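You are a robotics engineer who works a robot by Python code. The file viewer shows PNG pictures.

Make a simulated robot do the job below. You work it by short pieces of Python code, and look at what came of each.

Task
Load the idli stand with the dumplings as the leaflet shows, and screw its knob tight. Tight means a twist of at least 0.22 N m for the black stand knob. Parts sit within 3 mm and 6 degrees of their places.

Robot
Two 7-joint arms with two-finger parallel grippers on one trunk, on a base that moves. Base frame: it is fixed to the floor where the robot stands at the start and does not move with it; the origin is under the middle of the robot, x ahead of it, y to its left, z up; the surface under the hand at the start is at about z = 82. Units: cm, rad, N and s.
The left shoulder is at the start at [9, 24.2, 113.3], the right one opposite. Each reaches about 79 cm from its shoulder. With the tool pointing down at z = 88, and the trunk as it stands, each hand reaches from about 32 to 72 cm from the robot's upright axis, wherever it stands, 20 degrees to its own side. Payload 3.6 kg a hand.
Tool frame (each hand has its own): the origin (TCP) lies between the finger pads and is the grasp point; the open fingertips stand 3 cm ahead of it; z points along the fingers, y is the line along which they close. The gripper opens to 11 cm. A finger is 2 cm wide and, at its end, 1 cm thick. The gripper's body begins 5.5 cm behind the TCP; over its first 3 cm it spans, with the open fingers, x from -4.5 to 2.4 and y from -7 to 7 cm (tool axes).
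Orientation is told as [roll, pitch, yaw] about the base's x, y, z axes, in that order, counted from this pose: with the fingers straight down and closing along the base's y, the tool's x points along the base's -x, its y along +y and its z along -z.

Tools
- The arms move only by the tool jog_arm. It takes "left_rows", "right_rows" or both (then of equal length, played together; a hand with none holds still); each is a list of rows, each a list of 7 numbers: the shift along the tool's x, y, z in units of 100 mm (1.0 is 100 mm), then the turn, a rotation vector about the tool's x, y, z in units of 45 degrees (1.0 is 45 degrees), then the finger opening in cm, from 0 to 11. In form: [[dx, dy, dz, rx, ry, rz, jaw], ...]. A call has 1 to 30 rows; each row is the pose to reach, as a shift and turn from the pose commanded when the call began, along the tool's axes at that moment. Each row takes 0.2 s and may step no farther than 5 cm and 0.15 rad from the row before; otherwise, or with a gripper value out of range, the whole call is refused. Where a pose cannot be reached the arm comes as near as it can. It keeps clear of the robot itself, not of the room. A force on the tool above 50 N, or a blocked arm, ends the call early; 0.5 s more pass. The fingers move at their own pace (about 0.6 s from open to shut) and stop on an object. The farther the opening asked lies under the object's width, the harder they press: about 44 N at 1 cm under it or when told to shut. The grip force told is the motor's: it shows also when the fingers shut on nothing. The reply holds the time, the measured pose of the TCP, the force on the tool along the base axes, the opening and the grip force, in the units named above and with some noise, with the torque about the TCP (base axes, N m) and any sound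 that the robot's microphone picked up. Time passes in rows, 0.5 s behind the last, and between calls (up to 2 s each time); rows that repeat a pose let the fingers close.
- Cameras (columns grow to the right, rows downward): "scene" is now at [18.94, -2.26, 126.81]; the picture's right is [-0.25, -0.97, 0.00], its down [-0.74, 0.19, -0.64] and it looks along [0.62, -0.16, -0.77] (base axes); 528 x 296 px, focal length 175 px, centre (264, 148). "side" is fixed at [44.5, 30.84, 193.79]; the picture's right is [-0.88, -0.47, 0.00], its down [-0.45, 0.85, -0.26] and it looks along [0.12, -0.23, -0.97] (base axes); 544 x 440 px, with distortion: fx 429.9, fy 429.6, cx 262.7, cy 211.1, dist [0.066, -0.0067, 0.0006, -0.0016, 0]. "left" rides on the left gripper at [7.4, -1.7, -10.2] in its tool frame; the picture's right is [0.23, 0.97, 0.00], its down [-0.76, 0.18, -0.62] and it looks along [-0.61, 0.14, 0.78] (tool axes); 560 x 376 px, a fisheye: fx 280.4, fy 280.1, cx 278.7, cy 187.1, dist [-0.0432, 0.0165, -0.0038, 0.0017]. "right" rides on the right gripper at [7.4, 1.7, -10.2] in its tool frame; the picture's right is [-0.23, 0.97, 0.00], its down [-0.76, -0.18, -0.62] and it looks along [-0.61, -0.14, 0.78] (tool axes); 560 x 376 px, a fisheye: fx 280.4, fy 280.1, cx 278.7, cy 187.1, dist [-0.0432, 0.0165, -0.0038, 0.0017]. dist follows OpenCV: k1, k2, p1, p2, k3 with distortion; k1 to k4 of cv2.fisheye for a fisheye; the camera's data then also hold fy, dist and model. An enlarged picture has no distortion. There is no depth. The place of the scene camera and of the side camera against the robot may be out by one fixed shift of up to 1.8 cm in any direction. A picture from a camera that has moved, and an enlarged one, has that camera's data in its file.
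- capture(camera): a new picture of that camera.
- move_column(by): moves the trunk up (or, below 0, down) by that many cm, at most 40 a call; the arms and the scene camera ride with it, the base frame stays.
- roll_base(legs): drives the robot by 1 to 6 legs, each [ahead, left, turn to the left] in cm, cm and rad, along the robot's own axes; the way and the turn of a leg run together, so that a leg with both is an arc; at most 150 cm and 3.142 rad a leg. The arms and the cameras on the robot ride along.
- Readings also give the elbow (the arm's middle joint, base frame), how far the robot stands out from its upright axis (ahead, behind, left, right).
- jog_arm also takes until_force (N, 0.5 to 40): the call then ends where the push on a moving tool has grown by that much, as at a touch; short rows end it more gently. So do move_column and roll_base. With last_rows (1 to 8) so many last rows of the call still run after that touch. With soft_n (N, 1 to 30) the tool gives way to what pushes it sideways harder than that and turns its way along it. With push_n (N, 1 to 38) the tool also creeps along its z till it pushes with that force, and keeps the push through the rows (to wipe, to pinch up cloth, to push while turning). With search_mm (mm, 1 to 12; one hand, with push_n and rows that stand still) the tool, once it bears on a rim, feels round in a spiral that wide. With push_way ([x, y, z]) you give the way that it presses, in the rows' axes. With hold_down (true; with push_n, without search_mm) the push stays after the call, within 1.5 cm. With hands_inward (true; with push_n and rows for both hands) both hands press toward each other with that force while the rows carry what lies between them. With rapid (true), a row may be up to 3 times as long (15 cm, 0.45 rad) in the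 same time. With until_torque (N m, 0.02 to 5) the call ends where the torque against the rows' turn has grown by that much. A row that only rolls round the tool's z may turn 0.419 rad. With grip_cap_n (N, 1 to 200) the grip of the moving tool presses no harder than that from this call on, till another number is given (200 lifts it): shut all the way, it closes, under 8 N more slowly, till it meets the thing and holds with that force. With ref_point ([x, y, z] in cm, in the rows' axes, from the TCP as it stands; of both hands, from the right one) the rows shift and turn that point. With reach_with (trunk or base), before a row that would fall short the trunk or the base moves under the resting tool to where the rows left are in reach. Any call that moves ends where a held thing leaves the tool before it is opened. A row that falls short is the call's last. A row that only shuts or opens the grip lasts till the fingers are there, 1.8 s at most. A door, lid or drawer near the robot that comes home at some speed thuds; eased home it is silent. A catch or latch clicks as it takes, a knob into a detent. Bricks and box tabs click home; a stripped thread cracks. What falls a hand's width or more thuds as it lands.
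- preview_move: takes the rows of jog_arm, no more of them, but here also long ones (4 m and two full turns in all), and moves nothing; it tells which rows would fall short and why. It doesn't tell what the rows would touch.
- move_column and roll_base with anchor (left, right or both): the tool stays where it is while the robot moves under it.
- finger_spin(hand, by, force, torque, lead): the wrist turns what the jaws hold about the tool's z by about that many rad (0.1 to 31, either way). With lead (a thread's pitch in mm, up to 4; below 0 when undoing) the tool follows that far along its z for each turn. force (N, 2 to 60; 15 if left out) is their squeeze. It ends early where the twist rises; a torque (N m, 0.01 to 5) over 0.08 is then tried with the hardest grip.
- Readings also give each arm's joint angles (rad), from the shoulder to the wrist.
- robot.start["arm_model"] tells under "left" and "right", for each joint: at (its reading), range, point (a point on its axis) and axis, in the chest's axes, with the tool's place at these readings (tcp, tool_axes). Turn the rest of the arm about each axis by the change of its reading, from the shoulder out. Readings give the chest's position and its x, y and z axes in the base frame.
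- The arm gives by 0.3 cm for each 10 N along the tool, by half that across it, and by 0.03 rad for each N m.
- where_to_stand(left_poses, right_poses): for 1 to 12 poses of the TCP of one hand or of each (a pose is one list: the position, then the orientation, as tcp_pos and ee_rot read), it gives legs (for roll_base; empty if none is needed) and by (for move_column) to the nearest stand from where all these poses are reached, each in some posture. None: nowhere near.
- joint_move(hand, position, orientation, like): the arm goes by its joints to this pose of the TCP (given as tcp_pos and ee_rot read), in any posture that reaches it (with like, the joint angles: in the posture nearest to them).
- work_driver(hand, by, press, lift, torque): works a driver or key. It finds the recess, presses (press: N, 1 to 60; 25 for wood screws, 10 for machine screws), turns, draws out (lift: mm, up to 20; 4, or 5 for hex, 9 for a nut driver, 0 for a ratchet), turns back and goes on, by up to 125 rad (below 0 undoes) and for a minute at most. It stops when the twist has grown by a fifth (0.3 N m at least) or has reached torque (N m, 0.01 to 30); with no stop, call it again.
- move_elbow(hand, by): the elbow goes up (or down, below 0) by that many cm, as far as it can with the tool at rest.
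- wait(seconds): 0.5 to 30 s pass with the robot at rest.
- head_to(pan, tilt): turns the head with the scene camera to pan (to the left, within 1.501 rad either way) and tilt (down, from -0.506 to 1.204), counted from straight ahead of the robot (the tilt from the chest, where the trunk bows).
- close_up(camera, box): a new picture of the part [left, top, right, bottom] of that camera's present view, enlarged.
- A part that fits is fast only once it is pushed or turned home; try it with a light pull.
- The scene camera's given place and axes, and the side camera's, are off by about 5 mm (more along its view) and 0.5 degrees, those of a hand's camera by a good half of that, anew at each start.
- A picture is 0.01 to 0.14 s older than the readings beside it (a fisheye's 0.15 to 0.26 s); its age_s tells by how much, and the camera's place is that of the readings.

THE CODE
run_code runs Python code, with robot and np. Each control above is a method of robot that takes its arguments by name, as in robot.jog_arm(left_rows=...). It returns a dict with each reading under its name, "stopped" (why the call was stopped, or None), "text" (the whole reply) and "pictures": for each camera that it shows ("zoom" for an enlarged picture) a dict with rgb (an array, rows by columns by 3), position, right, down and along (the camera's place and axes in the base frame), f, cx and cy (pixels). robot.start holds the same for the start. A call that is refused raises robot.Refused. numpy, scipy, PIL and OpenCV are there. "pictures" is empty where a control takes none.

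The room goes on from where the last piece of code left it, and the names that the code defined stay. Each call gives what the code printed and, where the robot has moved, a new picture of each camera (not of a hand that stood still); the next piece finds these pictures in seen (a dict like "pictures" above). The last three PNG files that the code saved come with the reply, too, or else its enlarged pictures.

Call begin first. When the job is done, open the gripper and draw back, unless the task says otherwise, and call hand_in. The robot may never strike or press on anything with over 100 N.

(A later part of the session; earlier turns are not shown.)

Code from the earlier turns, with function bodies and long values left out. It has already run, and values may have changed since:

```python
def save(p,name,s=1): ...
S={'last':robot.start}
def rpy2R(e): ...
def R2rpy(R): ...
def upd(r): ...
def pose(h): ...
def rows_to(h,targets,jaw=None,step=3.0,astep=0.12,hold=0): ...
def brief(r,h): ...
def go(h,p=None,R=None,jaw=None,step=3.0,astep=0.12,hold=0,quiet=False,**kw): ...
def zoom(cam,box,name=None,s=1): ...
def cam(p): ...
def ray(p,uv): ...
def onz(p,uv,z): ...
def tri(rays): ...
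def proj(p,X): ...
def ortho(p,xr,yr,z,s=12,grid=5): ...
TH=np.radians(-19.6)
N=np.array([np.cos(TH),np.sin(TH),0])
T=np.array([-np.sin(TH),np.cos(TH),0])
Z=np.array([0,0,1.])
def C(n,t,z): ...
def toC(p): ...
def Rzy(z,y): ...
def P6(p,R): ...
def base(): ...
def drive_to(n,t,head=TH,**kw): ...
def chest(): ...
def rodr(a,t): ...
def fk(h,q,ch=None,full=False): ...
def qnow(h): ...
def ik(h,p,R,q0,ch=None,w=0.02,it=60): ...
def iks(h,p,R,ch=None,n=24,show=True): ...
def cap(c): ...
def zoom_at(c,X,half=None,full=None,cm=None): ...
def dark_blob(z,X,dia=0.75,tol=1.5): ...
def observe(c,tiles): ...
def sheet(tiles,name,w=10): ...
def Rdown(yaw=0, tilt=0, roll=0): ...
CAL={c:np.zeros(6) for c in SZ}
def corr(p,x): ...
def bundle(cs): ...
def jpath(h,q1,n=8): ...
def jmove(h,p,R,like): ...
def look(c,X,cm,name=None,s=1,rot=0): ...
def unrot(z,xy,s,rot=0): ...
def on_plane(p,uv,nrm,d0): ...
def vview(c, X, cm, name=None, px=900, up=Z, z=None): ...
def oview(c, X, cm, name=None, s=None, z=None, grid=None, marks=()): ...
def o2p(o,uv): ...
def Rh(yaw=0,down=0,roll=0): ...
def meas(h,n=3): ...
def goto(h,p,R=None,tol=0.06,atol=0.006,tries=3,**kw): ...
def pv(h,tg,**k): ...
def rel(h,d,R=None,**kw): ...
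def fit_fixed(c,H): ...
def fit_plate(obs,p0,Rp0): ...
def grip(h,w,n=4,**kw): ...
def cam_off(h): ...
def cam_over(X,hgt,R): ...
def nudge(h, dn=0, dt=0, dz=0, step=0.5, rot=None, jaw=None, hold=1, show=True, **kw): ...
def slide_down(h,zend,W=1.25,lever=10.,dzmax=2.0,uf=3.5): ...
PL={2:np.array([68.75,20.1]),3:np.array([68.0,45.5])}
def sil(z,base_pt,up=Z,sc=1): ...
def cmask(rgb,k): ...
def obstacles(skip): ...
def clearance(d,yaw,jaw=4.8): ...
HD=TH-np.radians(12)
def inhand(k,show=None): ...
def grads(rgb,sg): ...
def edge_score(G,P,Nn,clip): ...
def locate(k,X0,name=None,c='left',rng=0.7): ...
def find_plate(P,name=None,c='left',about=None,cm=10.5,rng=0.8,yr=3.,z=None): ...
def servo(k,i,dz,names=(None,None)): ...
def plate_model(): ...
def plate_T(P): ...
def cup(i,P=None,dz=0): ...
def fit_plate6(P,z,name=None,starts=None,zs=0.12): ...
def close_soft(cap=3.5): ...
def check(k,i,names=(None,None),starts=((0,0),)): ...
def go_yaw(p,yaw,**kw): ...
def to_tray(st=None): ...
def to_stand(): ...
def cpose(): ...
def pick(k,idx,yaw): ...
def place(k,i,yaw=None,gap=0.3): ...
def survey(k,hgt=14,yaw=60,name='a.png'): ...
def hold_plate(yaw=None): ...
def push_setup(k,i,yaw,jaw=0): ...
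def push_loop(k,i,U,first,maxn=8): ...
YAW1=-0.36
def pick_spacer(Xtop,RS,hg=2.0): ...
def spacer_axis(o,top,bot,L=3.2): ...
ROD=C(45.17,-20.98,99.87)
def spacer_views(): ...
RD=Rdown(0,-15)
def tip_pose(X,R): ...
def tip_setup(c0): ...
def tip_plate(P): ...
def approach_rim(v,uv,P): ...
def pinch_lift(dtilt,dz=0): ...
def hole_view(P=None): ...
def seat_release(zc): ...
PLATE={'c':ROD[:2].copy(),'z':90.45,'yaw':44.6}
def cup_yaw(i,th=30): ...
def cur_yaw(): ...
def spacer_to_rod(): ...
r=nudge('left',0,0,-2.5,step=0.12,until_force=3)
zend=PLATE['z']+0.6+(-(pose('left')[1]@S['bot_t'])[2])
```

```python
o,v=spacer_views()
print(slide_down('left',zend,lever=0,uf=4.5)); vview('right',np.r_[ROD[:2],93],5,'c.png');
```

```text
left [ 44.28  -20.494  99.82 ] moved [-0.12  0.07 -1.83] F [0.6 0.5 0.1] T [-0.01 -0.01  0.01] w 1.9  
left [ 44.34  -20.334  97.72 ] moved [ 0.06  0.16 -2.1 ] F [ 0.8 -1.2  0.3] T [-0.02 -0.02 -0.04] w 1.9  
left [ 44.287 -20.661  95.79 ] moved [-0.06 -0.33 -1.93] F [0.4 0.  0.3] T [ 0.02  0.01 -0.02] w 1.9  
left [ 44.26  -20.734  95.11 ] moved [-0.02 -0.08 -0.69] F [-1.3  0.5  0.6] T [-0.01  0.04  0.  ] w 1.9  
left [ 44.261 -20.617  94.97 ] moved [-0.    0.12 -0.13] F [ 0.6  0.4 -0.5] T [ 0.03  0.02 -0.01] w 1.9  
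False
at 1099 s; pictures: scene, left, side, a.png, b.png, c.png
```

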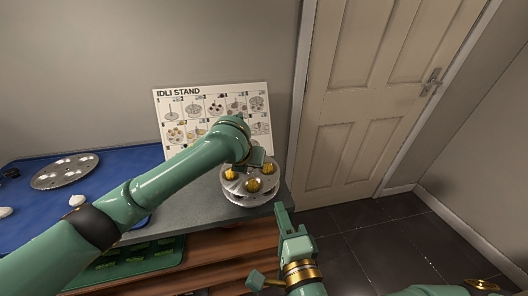

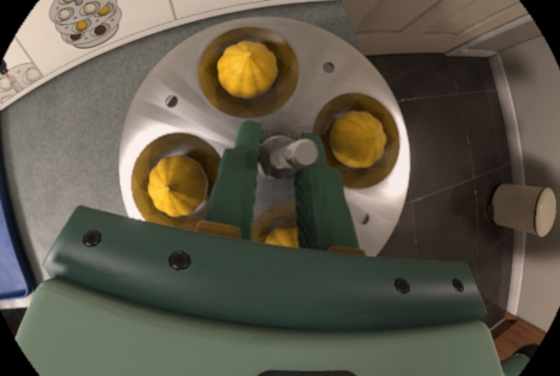

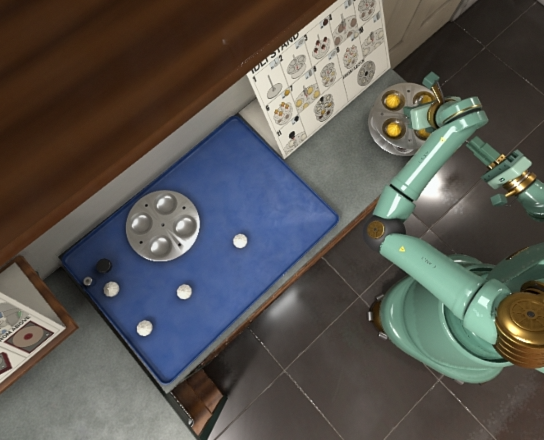

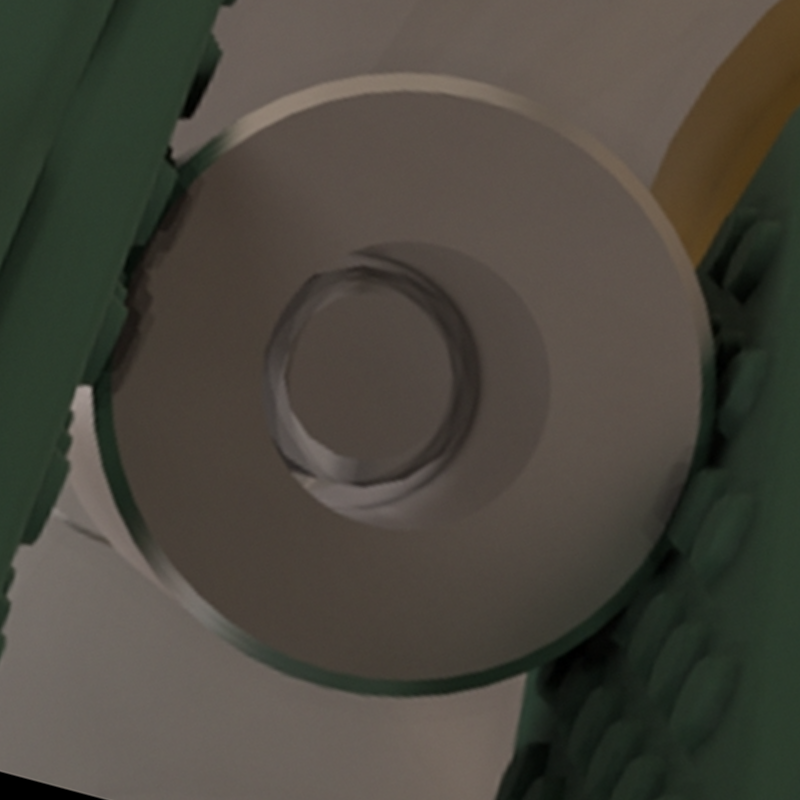

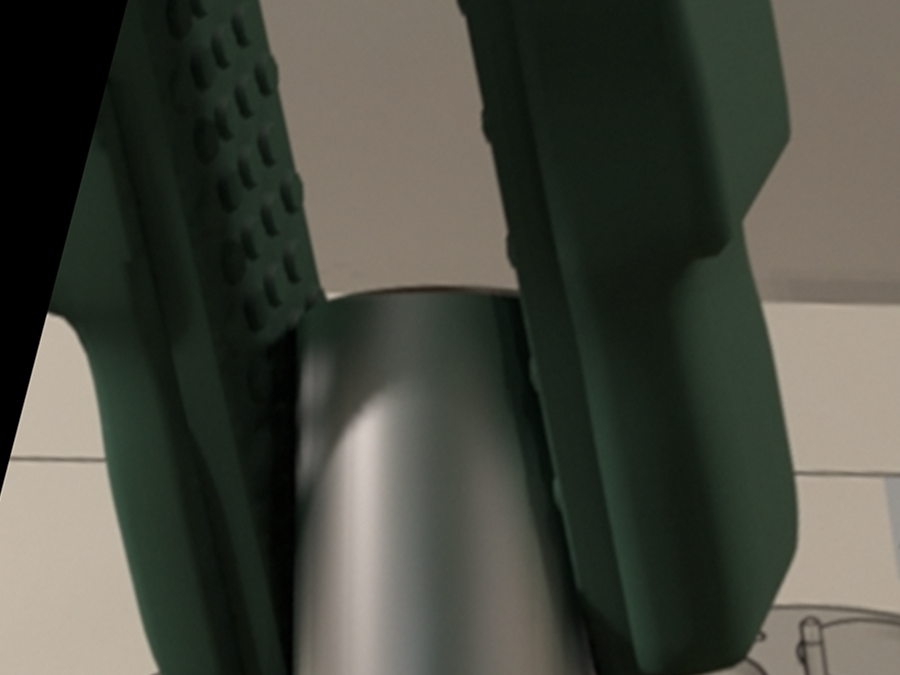

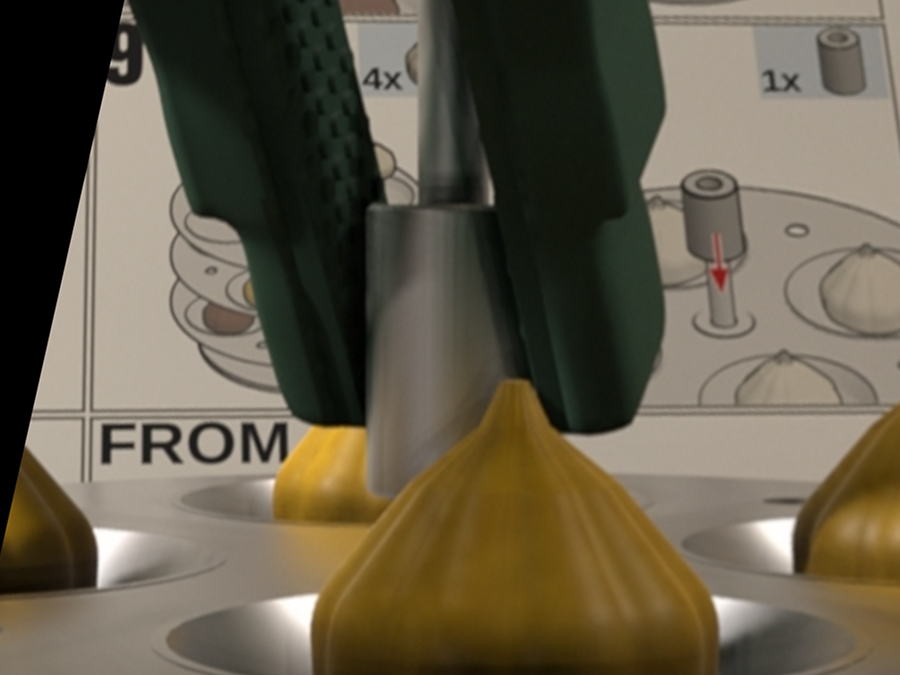

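```python
r=nudge('left',0,0,-0.9,step=0.05,until_force=2.5); assert r['stopped']
grip('left',2.8,6); nudge('left',0,0,1,step=0.25,until_force=4); vview('right',np.r_[ROD[:2],92],6,'c.png')
nudge('left',0,0,11.5,step=1.2,until_force=5)
PLATE2=dict(PLATE)
go('left',C(42,0,110),Rdown(-180,0),quiet=True); go_yaw(C(40,0,110),-30)
go('right',C(26,-34,96),Rh(0,0),quiet=True); drive_to(-6,17,HD); upd(robot.head_to(pan=0.3,tilt=0.65))
go('left',tip_pose(C(64,45.4,95),RD),RD,jaw=7,grip_cap_n=200); go('left',tip_pose(C(64,45.4,87),RD),RD); upd(robot.wait(seconds=0.7))
P3={'c':C(68.0,45.3,0)[:2],'z':83.55,'yaw':0}
zz=look('left',C(65.3,45.3,83.5),9); P3=fit_plate6(P3,zz,'a.png',starts=((0,0),))
```

```text
left [ 44.304 -20.559  94.31 ] moved [ 0.07  0.06 -0.66] F [ 0.8  0.9 -0.3] T [ 0.    0.02 -0.02] w 1.9 stopped in row 14 (left hand): the force on the tool changed by as much as was asked; the commanded pose now lies on the row's line, as far along as the tool got 
left pos [34.82, -34.24, 94.28] rot [0.0, 0.609, 2.367] F [-0.5, 0.0, 0.1] T [-0.01, 0.02, -0.01] w 2.8 gf 0.1 stop None
    left joints allow a turn about the tool's z of: [1.396, -3.316]
left [ 44.358 -20.562  95.27 ] moved [0.07 0.01 0.99] F [ 0.2  0.6 -0.7] T [ 0.01  0.01 -0.01] w 2.8  
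left [ 44.271 -20.677 106.89 ] moved [-0.09 -0.12 11.62] F [0.3 0.4 0.7] T [ 0.01 -0.02  0.02] w 2.8  
base [-5.61  16.143] -0.566 None
left pos [74.74, 21.38, 97.75] rot [-0.004, -0.26, -0.339] F [0.7, -0.3, -0.5] T [0.01, -0.02, 0.0] w 6.94 gf 0.0 stop None
    left joints allow a turn about the tool's z of: [4.014, -2.094]
left pos [75.23, 21.6, 89.61] rot [-0.001, -0.266, -0.343] F [0.7, 0.3, -0.4] T [0.0, 0.0, 0.01] w 6.94 gf 0.0 stop None
    left joints allow a turn about the tool's z of: [4.014, -2.094]
plate [67.88 45.29 83.7 ] tilt 0.4 -0.4 yaw -0.93 score 0.65
at 1126 s; pictures: scene, right, left, side, c.png, a.png
```

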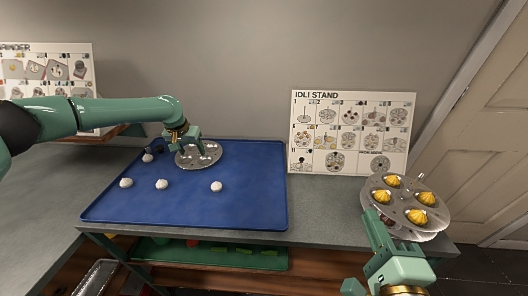

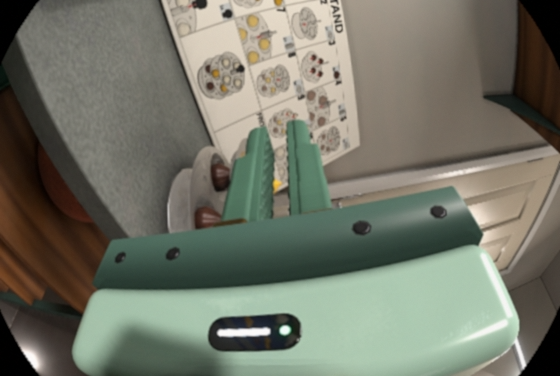

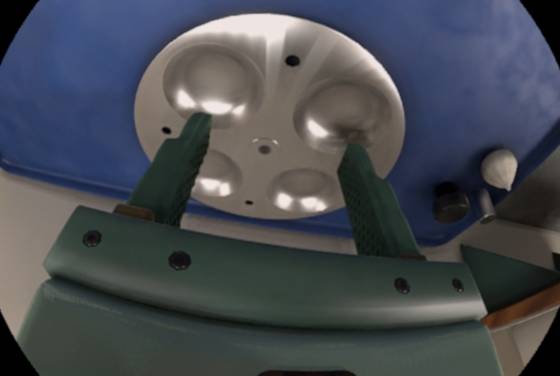

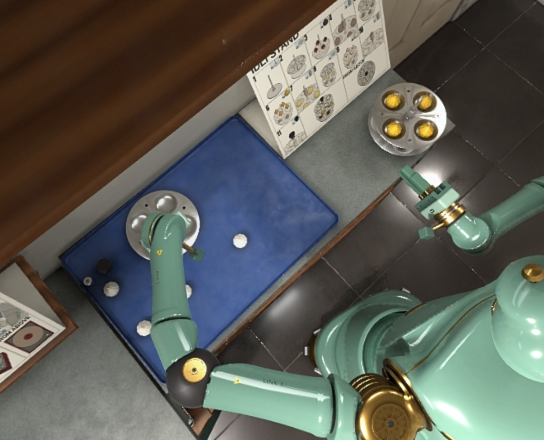

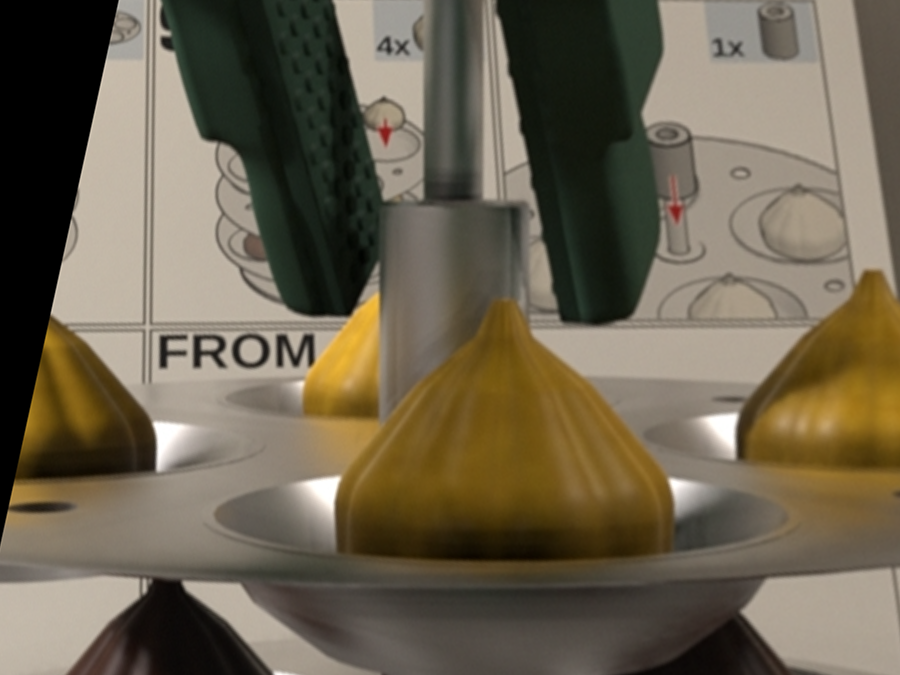

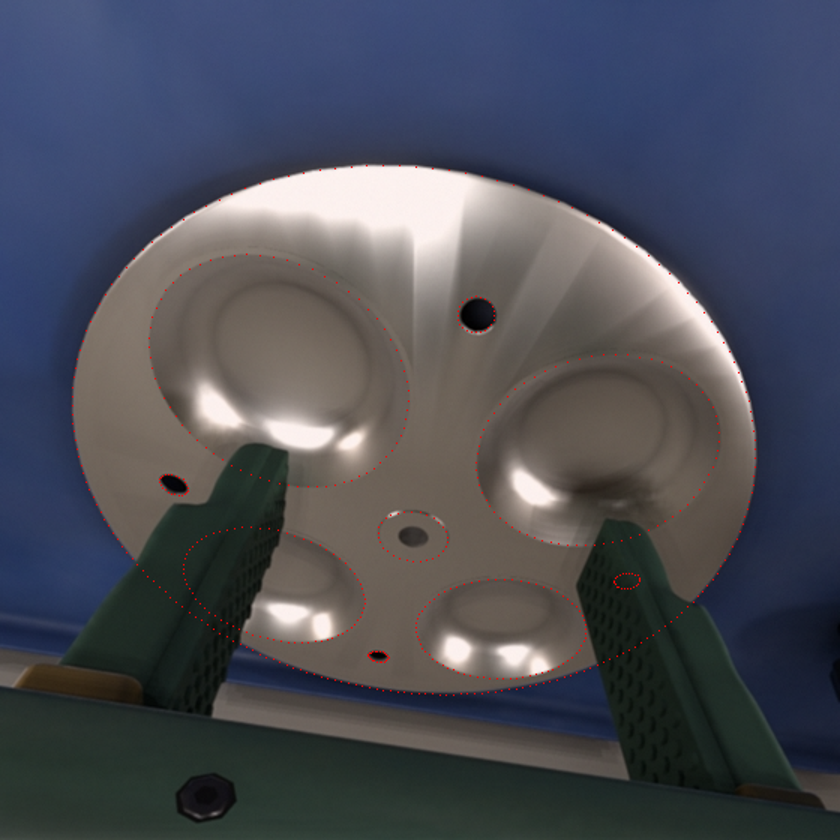

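```python
p,R=pose('left'); e=toC(tip_pose(C(63.85,45.3,83.1),RD)-(p+cpose()[0])/2)
r=nudge('left',e[0],e[1],e[2],step=0.25,until_force=3); assert not r['stopped']
def drag_to(n,t):
    for k in range(10):
        c=toC((pose('left')[0]+cpose()[0])/2); d=np.array([n,t])-c[:2]; L=np.linalg.norm(d)
        if L<0.35: break
        d*=min(1,6/L); r=nudge('left',d[0],d[1],(86.1-c[2])*0.6,step=0.25,until_force=5); assert not r['stopped'] and 'out of reach' not in r['text']
drag_to(60.5,45); drag_to(60.0,33)
zs=look('scene',C(62,33,83),20,'a.png',2)
```

```text
left [62.863 45.281 86.22 ] moved [-0.73 -0.3  -3.38] F [-0.4 -0.3  0.3] T [ 0.01 -0.02  0.01] w 6.94  
left [60.453 44.954 86.28 ] moved [-2.41 -0.33  0.06] F [ 0.7 -0.8  0.4] T [-0.02 -0.03  0.05] w 6.94  
left [60.118 39.007 86.34 ] moved [-0.33 -5.95  0.06] F [0.3 1.6 1. ] T [-0.04  0.01  0.02] w 6.96  
left [60.148 35.079 86.1  ] moved [ 0.03 -3.93 -0.24] F [ 0.2 -0.2 -0.3] T [-0.01 -0.    0.  ] w 6.95 stopped in row 18 (left hand): the force on the tool changed by as much as was asked; the commanded pose now lies on the row's line, as far along as the tool got 
Traceback (most recent call last):
  File "code93", line 8, in <module>
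    drag_to(60.5,45); drag_to(60.0,33)
                      ~~~~~~~^^^^^^^^^
  File "code93", line 7, in drag_to
    d*=min(1,6/L); r=nudge('left',d[0],d[1],(86.1-c[2])*0.6,step=0.25,until_force=5); assert not r['stopped'] and 'out of reach' not in r['text']
                                                                                             ^^^^^^^^^^^^^^^^^^^^^^^^^^^^^^^^^^^^^^^^^^^^^^^^^^^^
AssertionError
at 1141 s; pictures: scene, left, side
```

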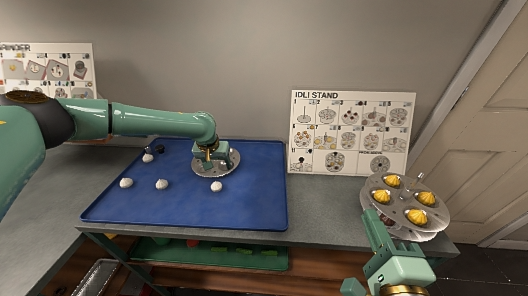

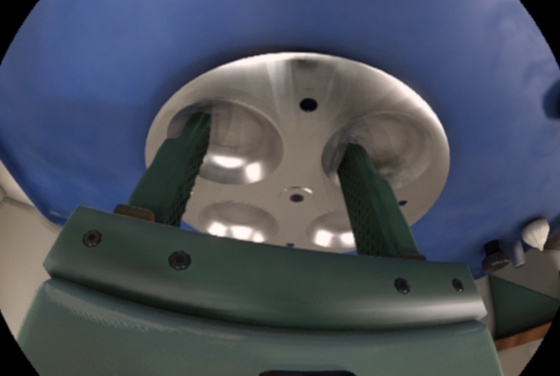

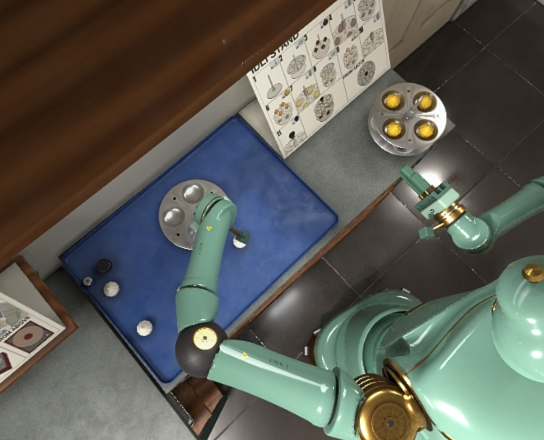

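```python
def drag_to(n,t,z=86.2):
    stops=0
    for k in range(12):
        c=toC((pose('left')[0]+cpose()[0])/2); d=np.array([n,t])-c[:2]; L=np.linalg.norm(d)
        if L<0.35: break
        d*=min(1,5/L); r=nudge('left',d[0],d[1],(z-c[2])*0.6,step=0.2,until_force=6); stops+=bool(r['stopped'])
        assert stops<3 and np.linalg.norm(r['left_wrist_force'])<5 and 'out of reach' not in r['text']
drag_to(59.5,20.2); drag_to(54,20.2); upd(robot.wait(seconds=0.5))
z=corr(zoom('side',[170,120,350,300]),CAL['side']); o=oview('side',C(56,25,83.5),18,'a.png',z=z,grid=4)
zs=look('scene',C(56,24,83),18,'b.png',2)
```

```text
left [59.986 29.99  86.21 ] moved [-0.16 -5.09  0.11] F [-0.7  1.9  1.8] T [-0.01  0.01  0.02] w 6.96  
left [59.607 25.269 86.25 ] moved [-0.38 -4.72  0.04] F [-0.6  0.7  3.8] T [-0.07 -0.05  0.05] w 6.96  
left [59.419 20.192 86.22 ] moved [-0.19 -5.08 -0.03] F [0.9 1.7 3.3] T [-0.09 -0.    0.04] w 6.96  
left [54.563 20.119 86.16 ] moved [-4.86 -0.07 -0.06] F [0.1 1.  0.4] T [-0.03 -0.04  0.04] w 6.96  
left [53.909 20.077 86.15 ] moved [-0.65 -0.04 -0.01] F [0.9 0.3 2.5] T [-0.08 -0.01 -0.02] w 6.96
at 1165 s; pictures: scene, left, side, a.png, b.png
```

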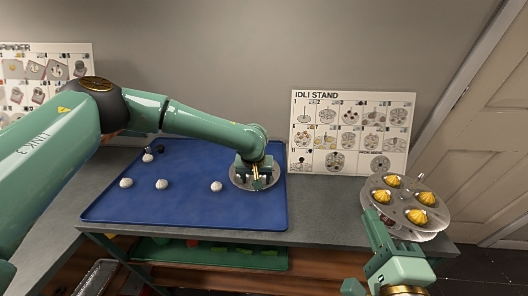

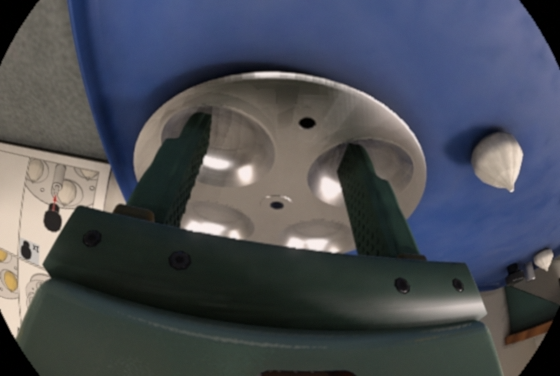

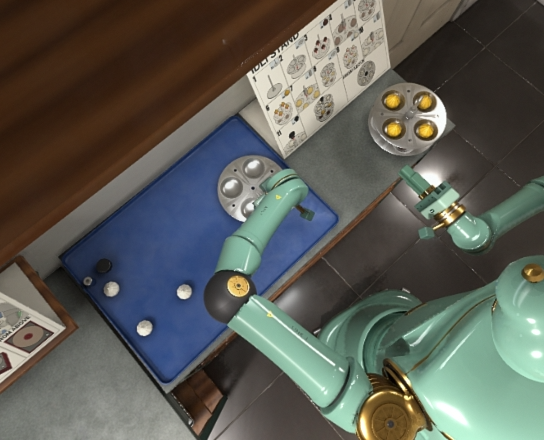

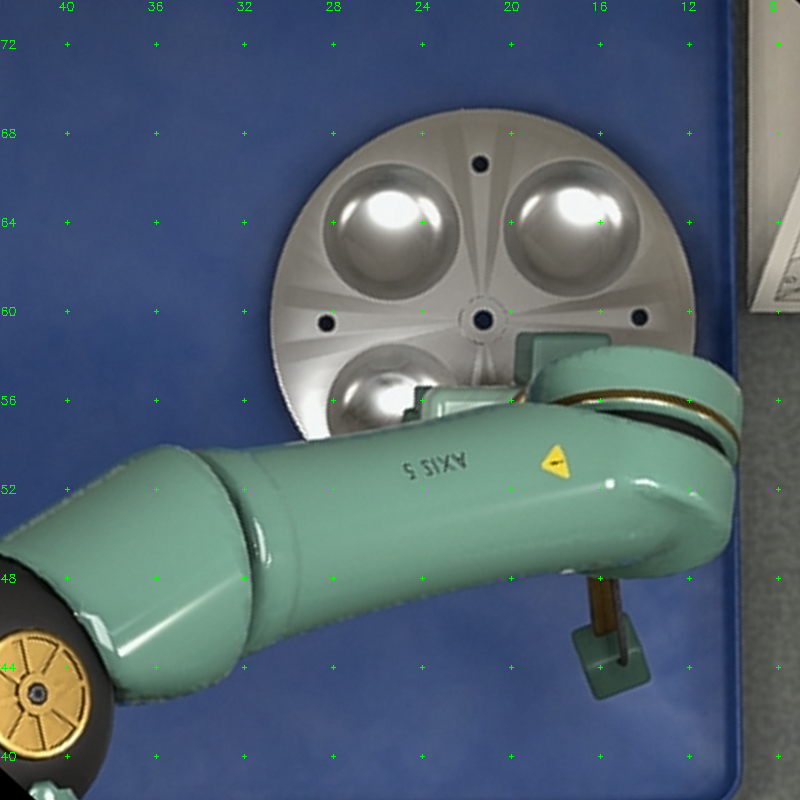

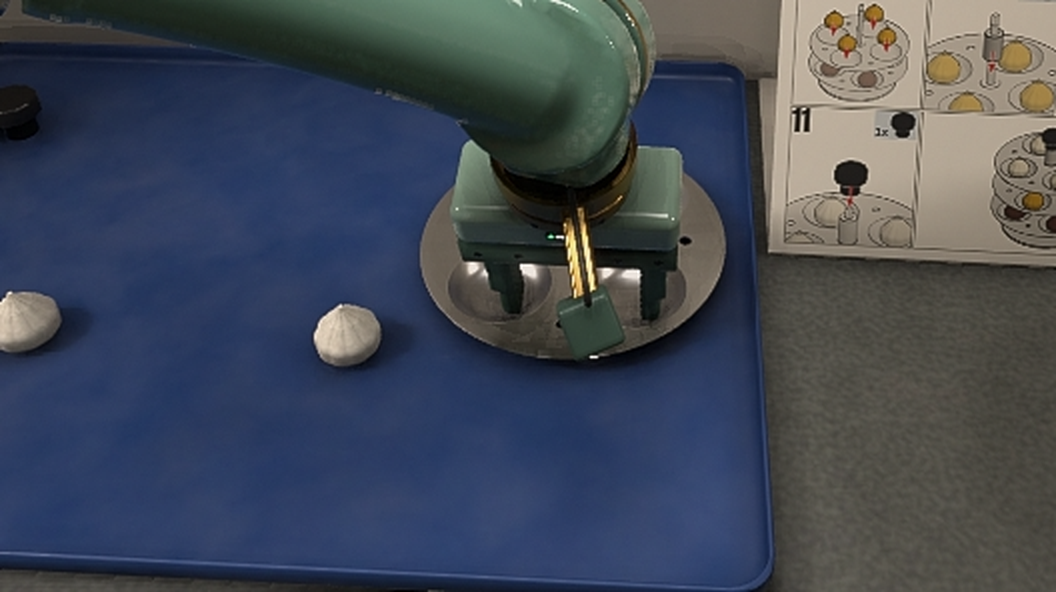

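```python
drag_to(51.5,19.4); drag_to(43.3,19.5)
nudge('left',0.8,0.3,0,step=0.2,show=False); nudge('left',0,0,6,step=0.6)
PL[3]=np.array([49.0,20.5])
go('left',C(50,24,100),Rdown(0),jaw=7,quiet=True)
go('right',C(24,-2,96),Rh(-12,0),quiet=True)
drive_to(-10,25,TH-np.radians(18))
P3=tip_setup(PL[3]); print(toC(pose('right')[0]))
```

```text
left [51.593 19.454 86.16 ] moved [-2.31 -0.62  0.01] F [-0.1 -0.4 -0.4] T [ 0.02 -0.02  0.03] w 6.98  
left [46.655 19.49  86.27 ] moved [-4.94  0.04  0.11] F [ 0.1 -0.4  1. ] T [-0.07 -0.04  0.  ] w 6.98  
left [43.164 19.457 86.24 ] moved [-3.49 -0.03 -0.03] F [-0.4 -0.7  0.1] T [-0.   -0.02  0.03] w 6.98  
left [44.017 19.835 92.27 ] moved [-0.03  0.01  6.14] F [-0.6 -0.4  0.2] T [ 0.03 -0.01  0.  ] w 6.98  
base [-9.88 25.45] -0.66 None
plate [49.17 19.77 83.53] tilt 0.6 0.8 yaw 1.18 score 0.57
[25.72  0.21 95.87]
at 1187 s; pictures: scene, right, left, side, a.png
```

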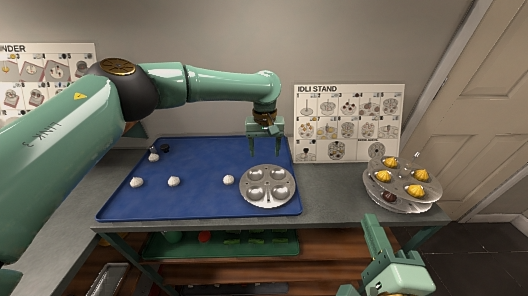

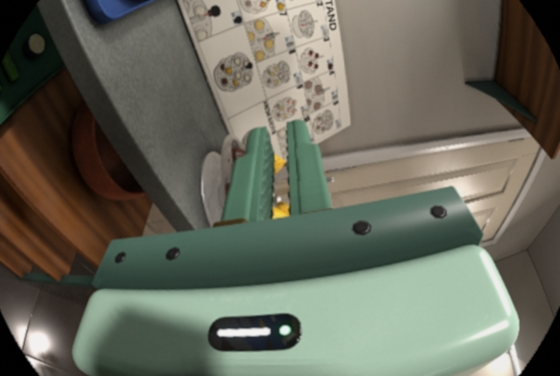

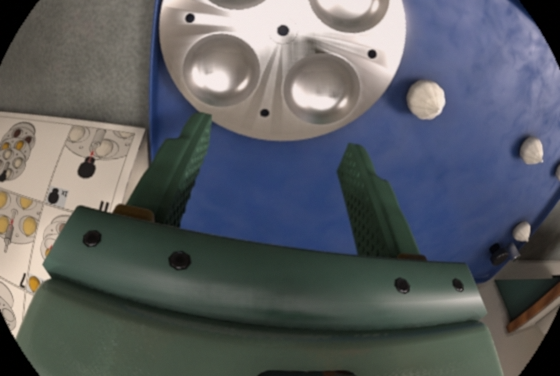

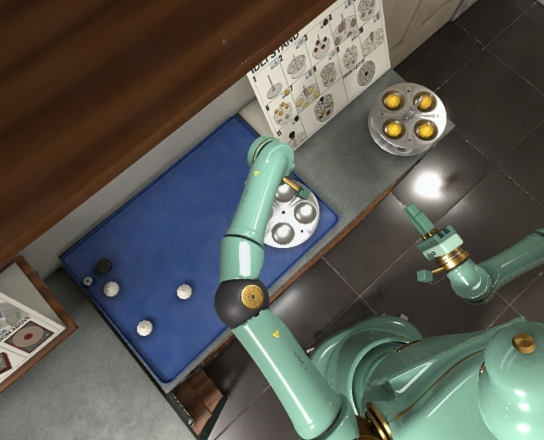

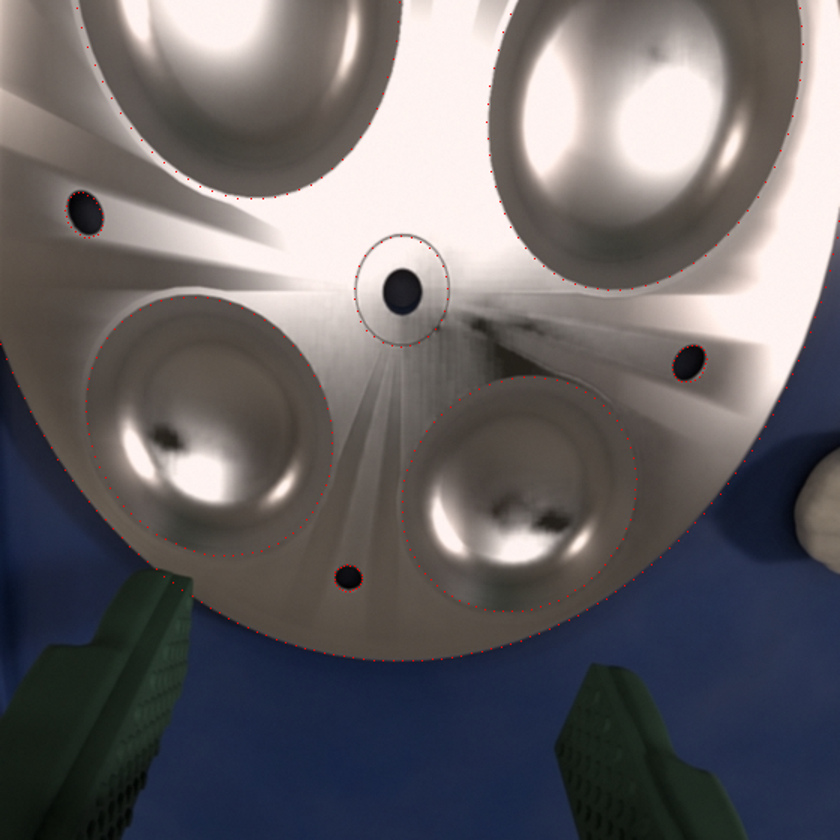

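```python
P3=tip_plate(P3)
c=np.r_[P3['c'],0]; v=vview('right',c-5*N+Z*87,8,'a.png'); zs=look('scene',c+Z*85.4,12,'c.png',2)
```

```text
right pos [39.68, 7.16, 89.66] rot [1.26, -0.002, -1.911] F [0.9, -0.7, -0.8] T [0.01, -0.01, -0.02] w 1.94 gf 0.0 stop None
    right joints allow a turn about the tool's z of: [2.618, -1.396]
plate [49.2  19.74 83.53] tilt 0.5 -0.5 yaw 1.30 score 0.54
left [58.175 19.781 87.12 ] moved [ 0.05  0.15 -0.99] F [ 0.4 -0.5  0.1] T [-0.   -0.02 -0.02] w 0.0  
left [58.042 19.797 86.79 ] moved [-0.13  0.02 -0.33] F [-0.1  0.4  0.1] T [0.02 0.01 0.  ] w 0.0 stopped in row 7 (left hand): the force on the tool changed by as much as was asked; the commanded pose now lies on the row's line, as far along as the tool got 
left [58.083 19.801 86.4  ] moved [ 0.04  0.   -0.39] F [1.2 0.9 4.3] T [ 0.03  0.   -0.03] w 0.0  
[58.074 19.798 86.39 ] [0.6, 0.0, 3.9]
at 1204 s; pictures: scene, right, left, side, a.png, c.png
```

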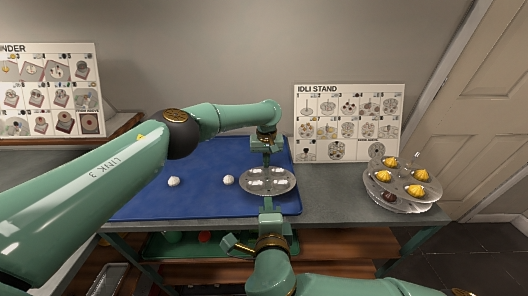

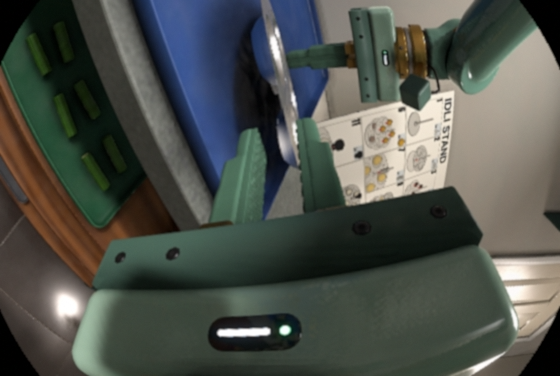

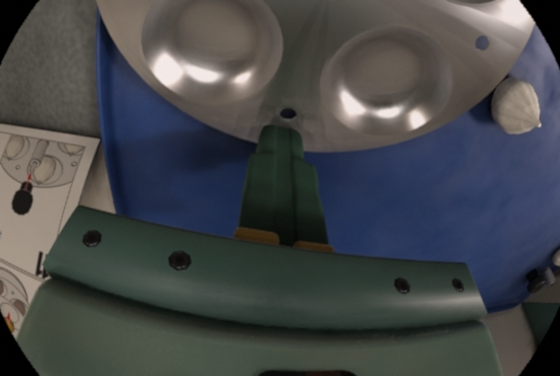

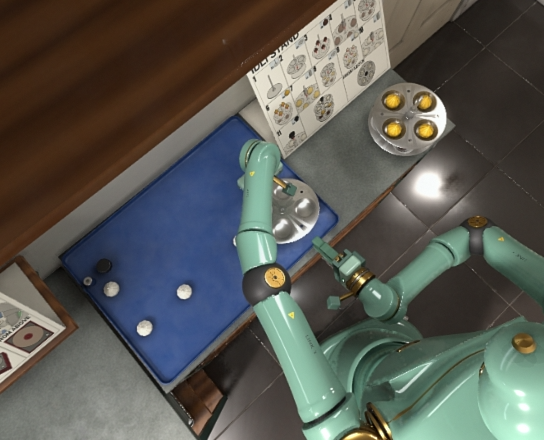

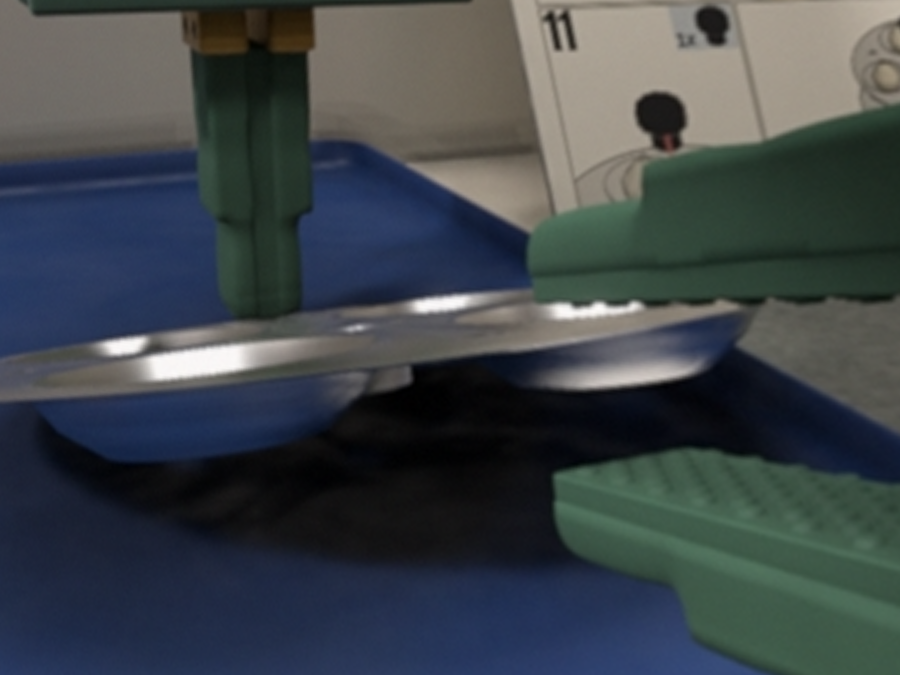

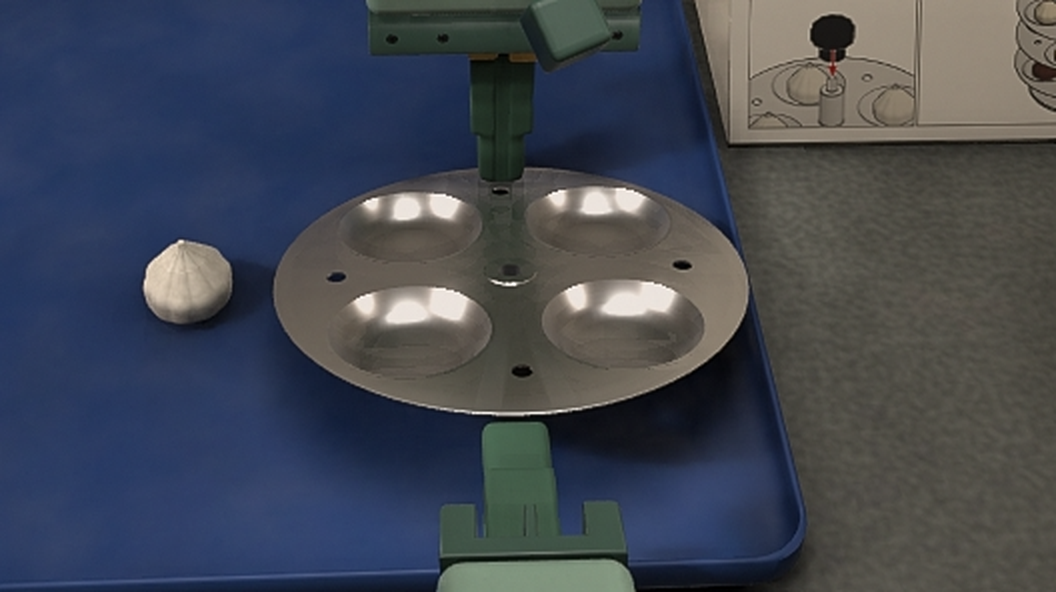

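```python
Pq=dict(P3); Pq['c']=P3['c']-0.15*T[:2]
v=approach_rim(v,(476,337),Pq)
```

```text
hole [42.963 19.764 87.431] [43.371 19.591 87.27 ]
right [36.068 19.679 89.67 ] moved [ 1.12 -0.35 -0.01] F [ 0.2 -0.6 -0.8] T [-0.01  0.02  0.01] w 1.94  
right [40.505 19.593 88.21 ] moved [ 4.44 -0.09 -1.46] F [0.  0.2 0.7] T [ 0.   -0.03  0.03] w 1.94
at 1209 s; pictures: scene, right, side, a.png
```

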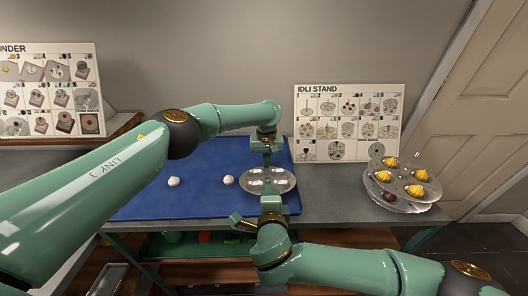

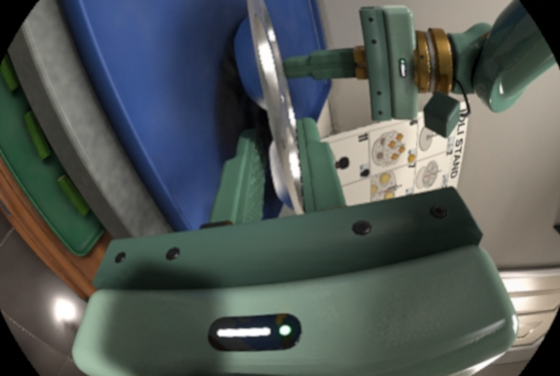

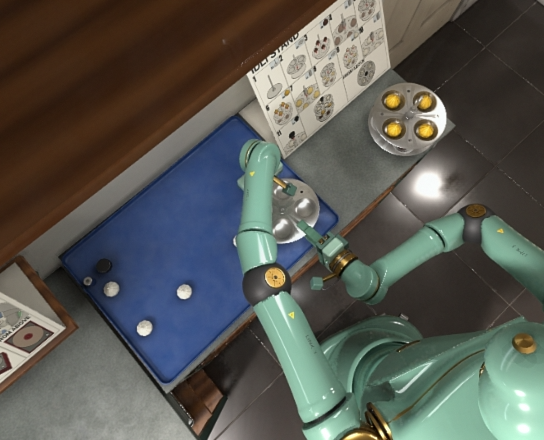

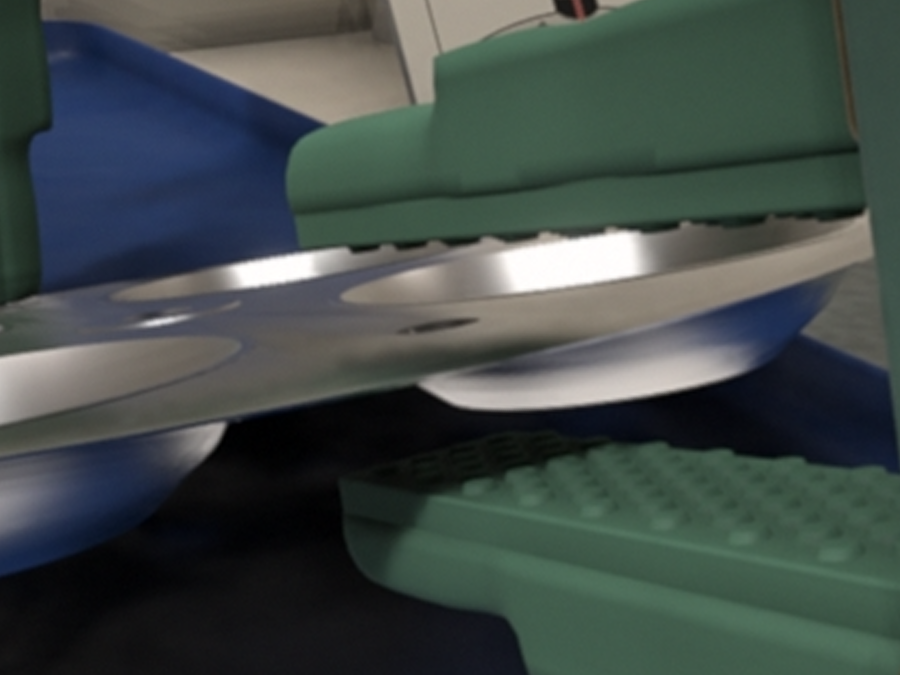

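```python
pinch_lift(-0.7,0.12); del PL[3]
go('left',C(42,48,116),Rdown(0),quiet=True)
go('right',C(39,18,106),Rh(0,0),step=1.5,quiet=True)
drive_to(-14,-10,HD); upd(robot.head_to(pan=0.0,tilt=0.65))
RG=Rh(YAW1-1.2,0)
go('right',ROD-9.7*RG[:,2]+Z*5.5,RG,step=1.5,astep=0.06); go('right',ROD-9.7*RG[:,2]+Z*3.3,RG,step=1,until_force=3)
RL=Rdown(75,12); tl=cam_over(ROD,19,RL)
go_yaw(C(45,-3,118),75); go('left',tl+Z*3,RL,quiet=True); go('left',tl,RL,jaw=8); upd(robot.wait(seconds=0.7))
p,R=pose('right'); zz=look('left',np.r_[ROD[:2],p[2]],10); Q=fit_plate6({'c':ROD[:2],'z':p[2]+0.05,'yaw':0},zz,'a.png',starts=((0,0),))
o2=hole_view()
```

```text
right [40.498 19.611 88.26 ] moved [ 0.03 -0.01  0.05] F [-0.3  0.6 -0.9] T [0.01 0.01 0.  ] w 1.94  
right pos [44.63, 4.97, 88.25] rot [1.272, -0.001, -1.911] F [0.5, 0.4, -0.6] T [-0.04, 0.01, 0.01] w 0.72 gf 0.1 stop None
    right joints allow a turn about the tool's z of: [2.793, -1.396]
right pos [44.64, 4.96, 88.21] rot [1.268, -0.003, -1.91] F [-1.0, 0.5, 0.4] T [-0.06, 0.07, 0.0] w 0.27 gf 43.6 stop None
    right joints allow a turn about the tool's z of: [2.793, -1.396]
left F [0.7, -0.1, 4.7]
right [40.396 19.66  91.86 ] moved [0.02 0.01 3.63] F [-0.1  0.2 -1.9] T [ 0.02  0.12 -0.03] w 0.27  
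[ 0.469  0.273 -1.767] [0.015 0.136 0.   ]
base [-13.327  -9.406] -0.551 None
right pos [26.33, -31.46, 105.24] rot [1.57, 0.003, -1.944] F [0.1, -0.2, -1.7] T [0.06, 0.14, -0.01] w 0.27 gf 44.1 stop None
    right joints allow a turn about the tool's z of: [3.316, -1.745]
right pos [26.5, -31.47, 103.26] rot [1.568, 0.002, -1.943] F [0.0, -0.4, -0.5] T [0.02, 0.13, -0.02] w 0.27 gf 44.1 stop None
    right joints allow a turn about the tool's z of: [3.491, -1.745]
left pos [36.94, -29.97, 108.17] rot [0.001, 0.213, 0.966] F [-0.7, 0.7, 0.8] T [0.04, 0.01, -0.01] w 8.03 gf 0.0 stop None
    left joints allow a turn about the tool's z of: [6.283, -0.175]
plate [ 44.93 -20.86 103.14] tilt -0.5 1.1 yaw -0.25 score 0.60
cam [ 45.044 -20.929 118.698] tcp [ 35.524 -20.735 103.24 ]
at 1240 s; pictures: scene, right, left, side, a.png, b.png
```

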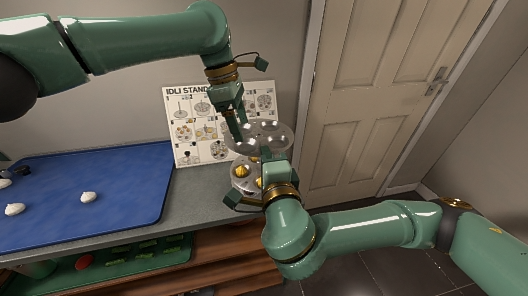

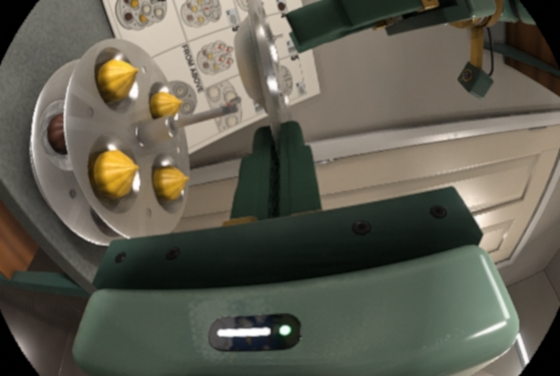

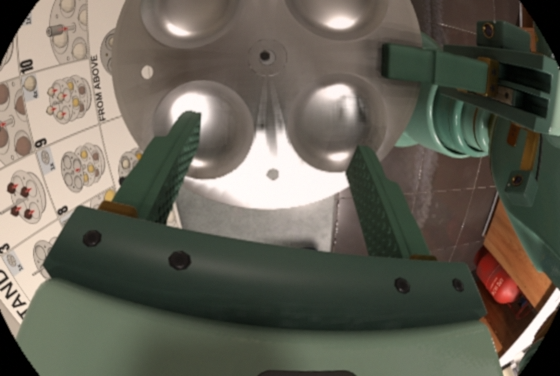

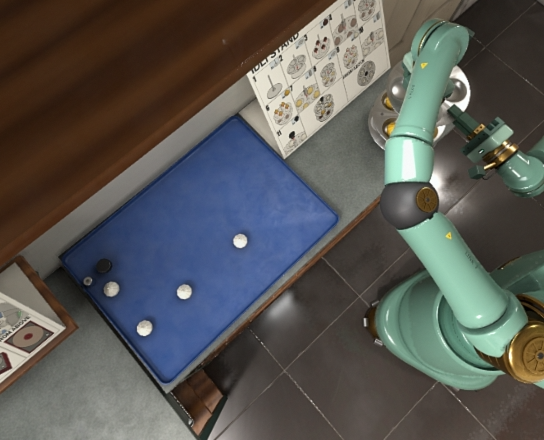

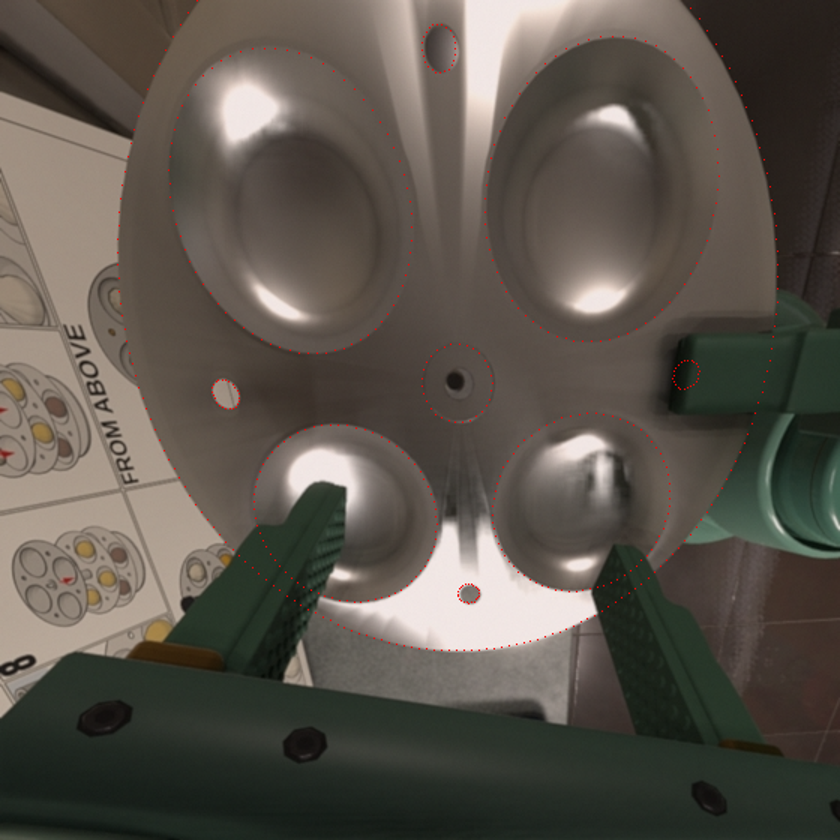

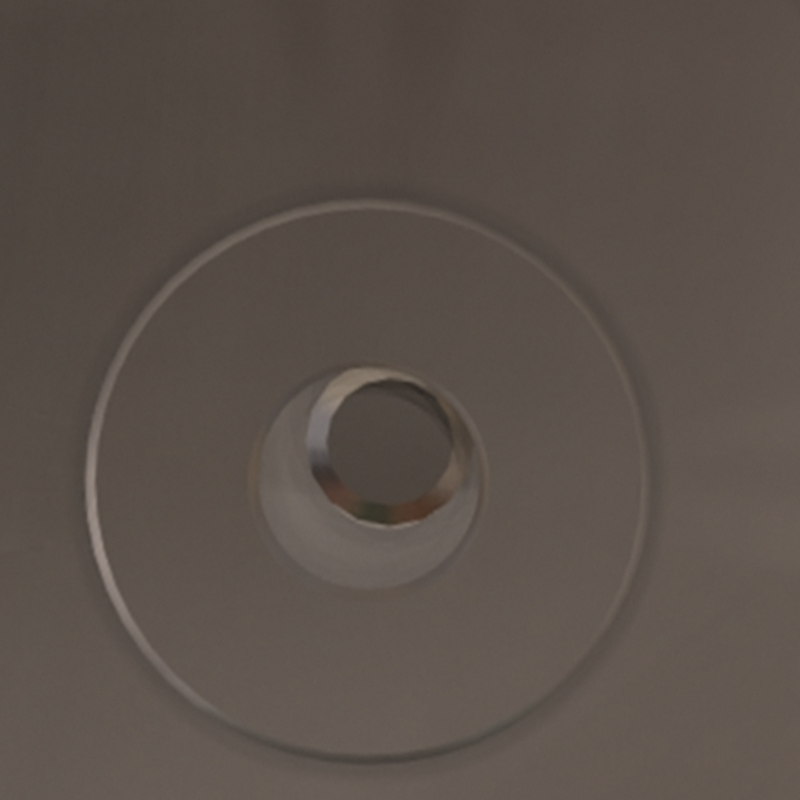

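```python
nudge('right',0.14,-0.086,-1.6,step=0.3,until_force=3); o2=hole_view(); vview('right',ROD+Z*0.5,2.5,'a.png');
```

```text
right [ 35.696 -20.801 101.5  ] moved [ 0.17 -0.07 -1.74] F [ 0.5 -0.3 -1.3] T [ 0.01  0.14 -0.02] w 0.27  
cam [ 45.044 -20.929 118.698] tcp [ 35.689 -20.782 101.54 ]
at 1242 s; pictures: scene, right, side, b.png, a.png
```

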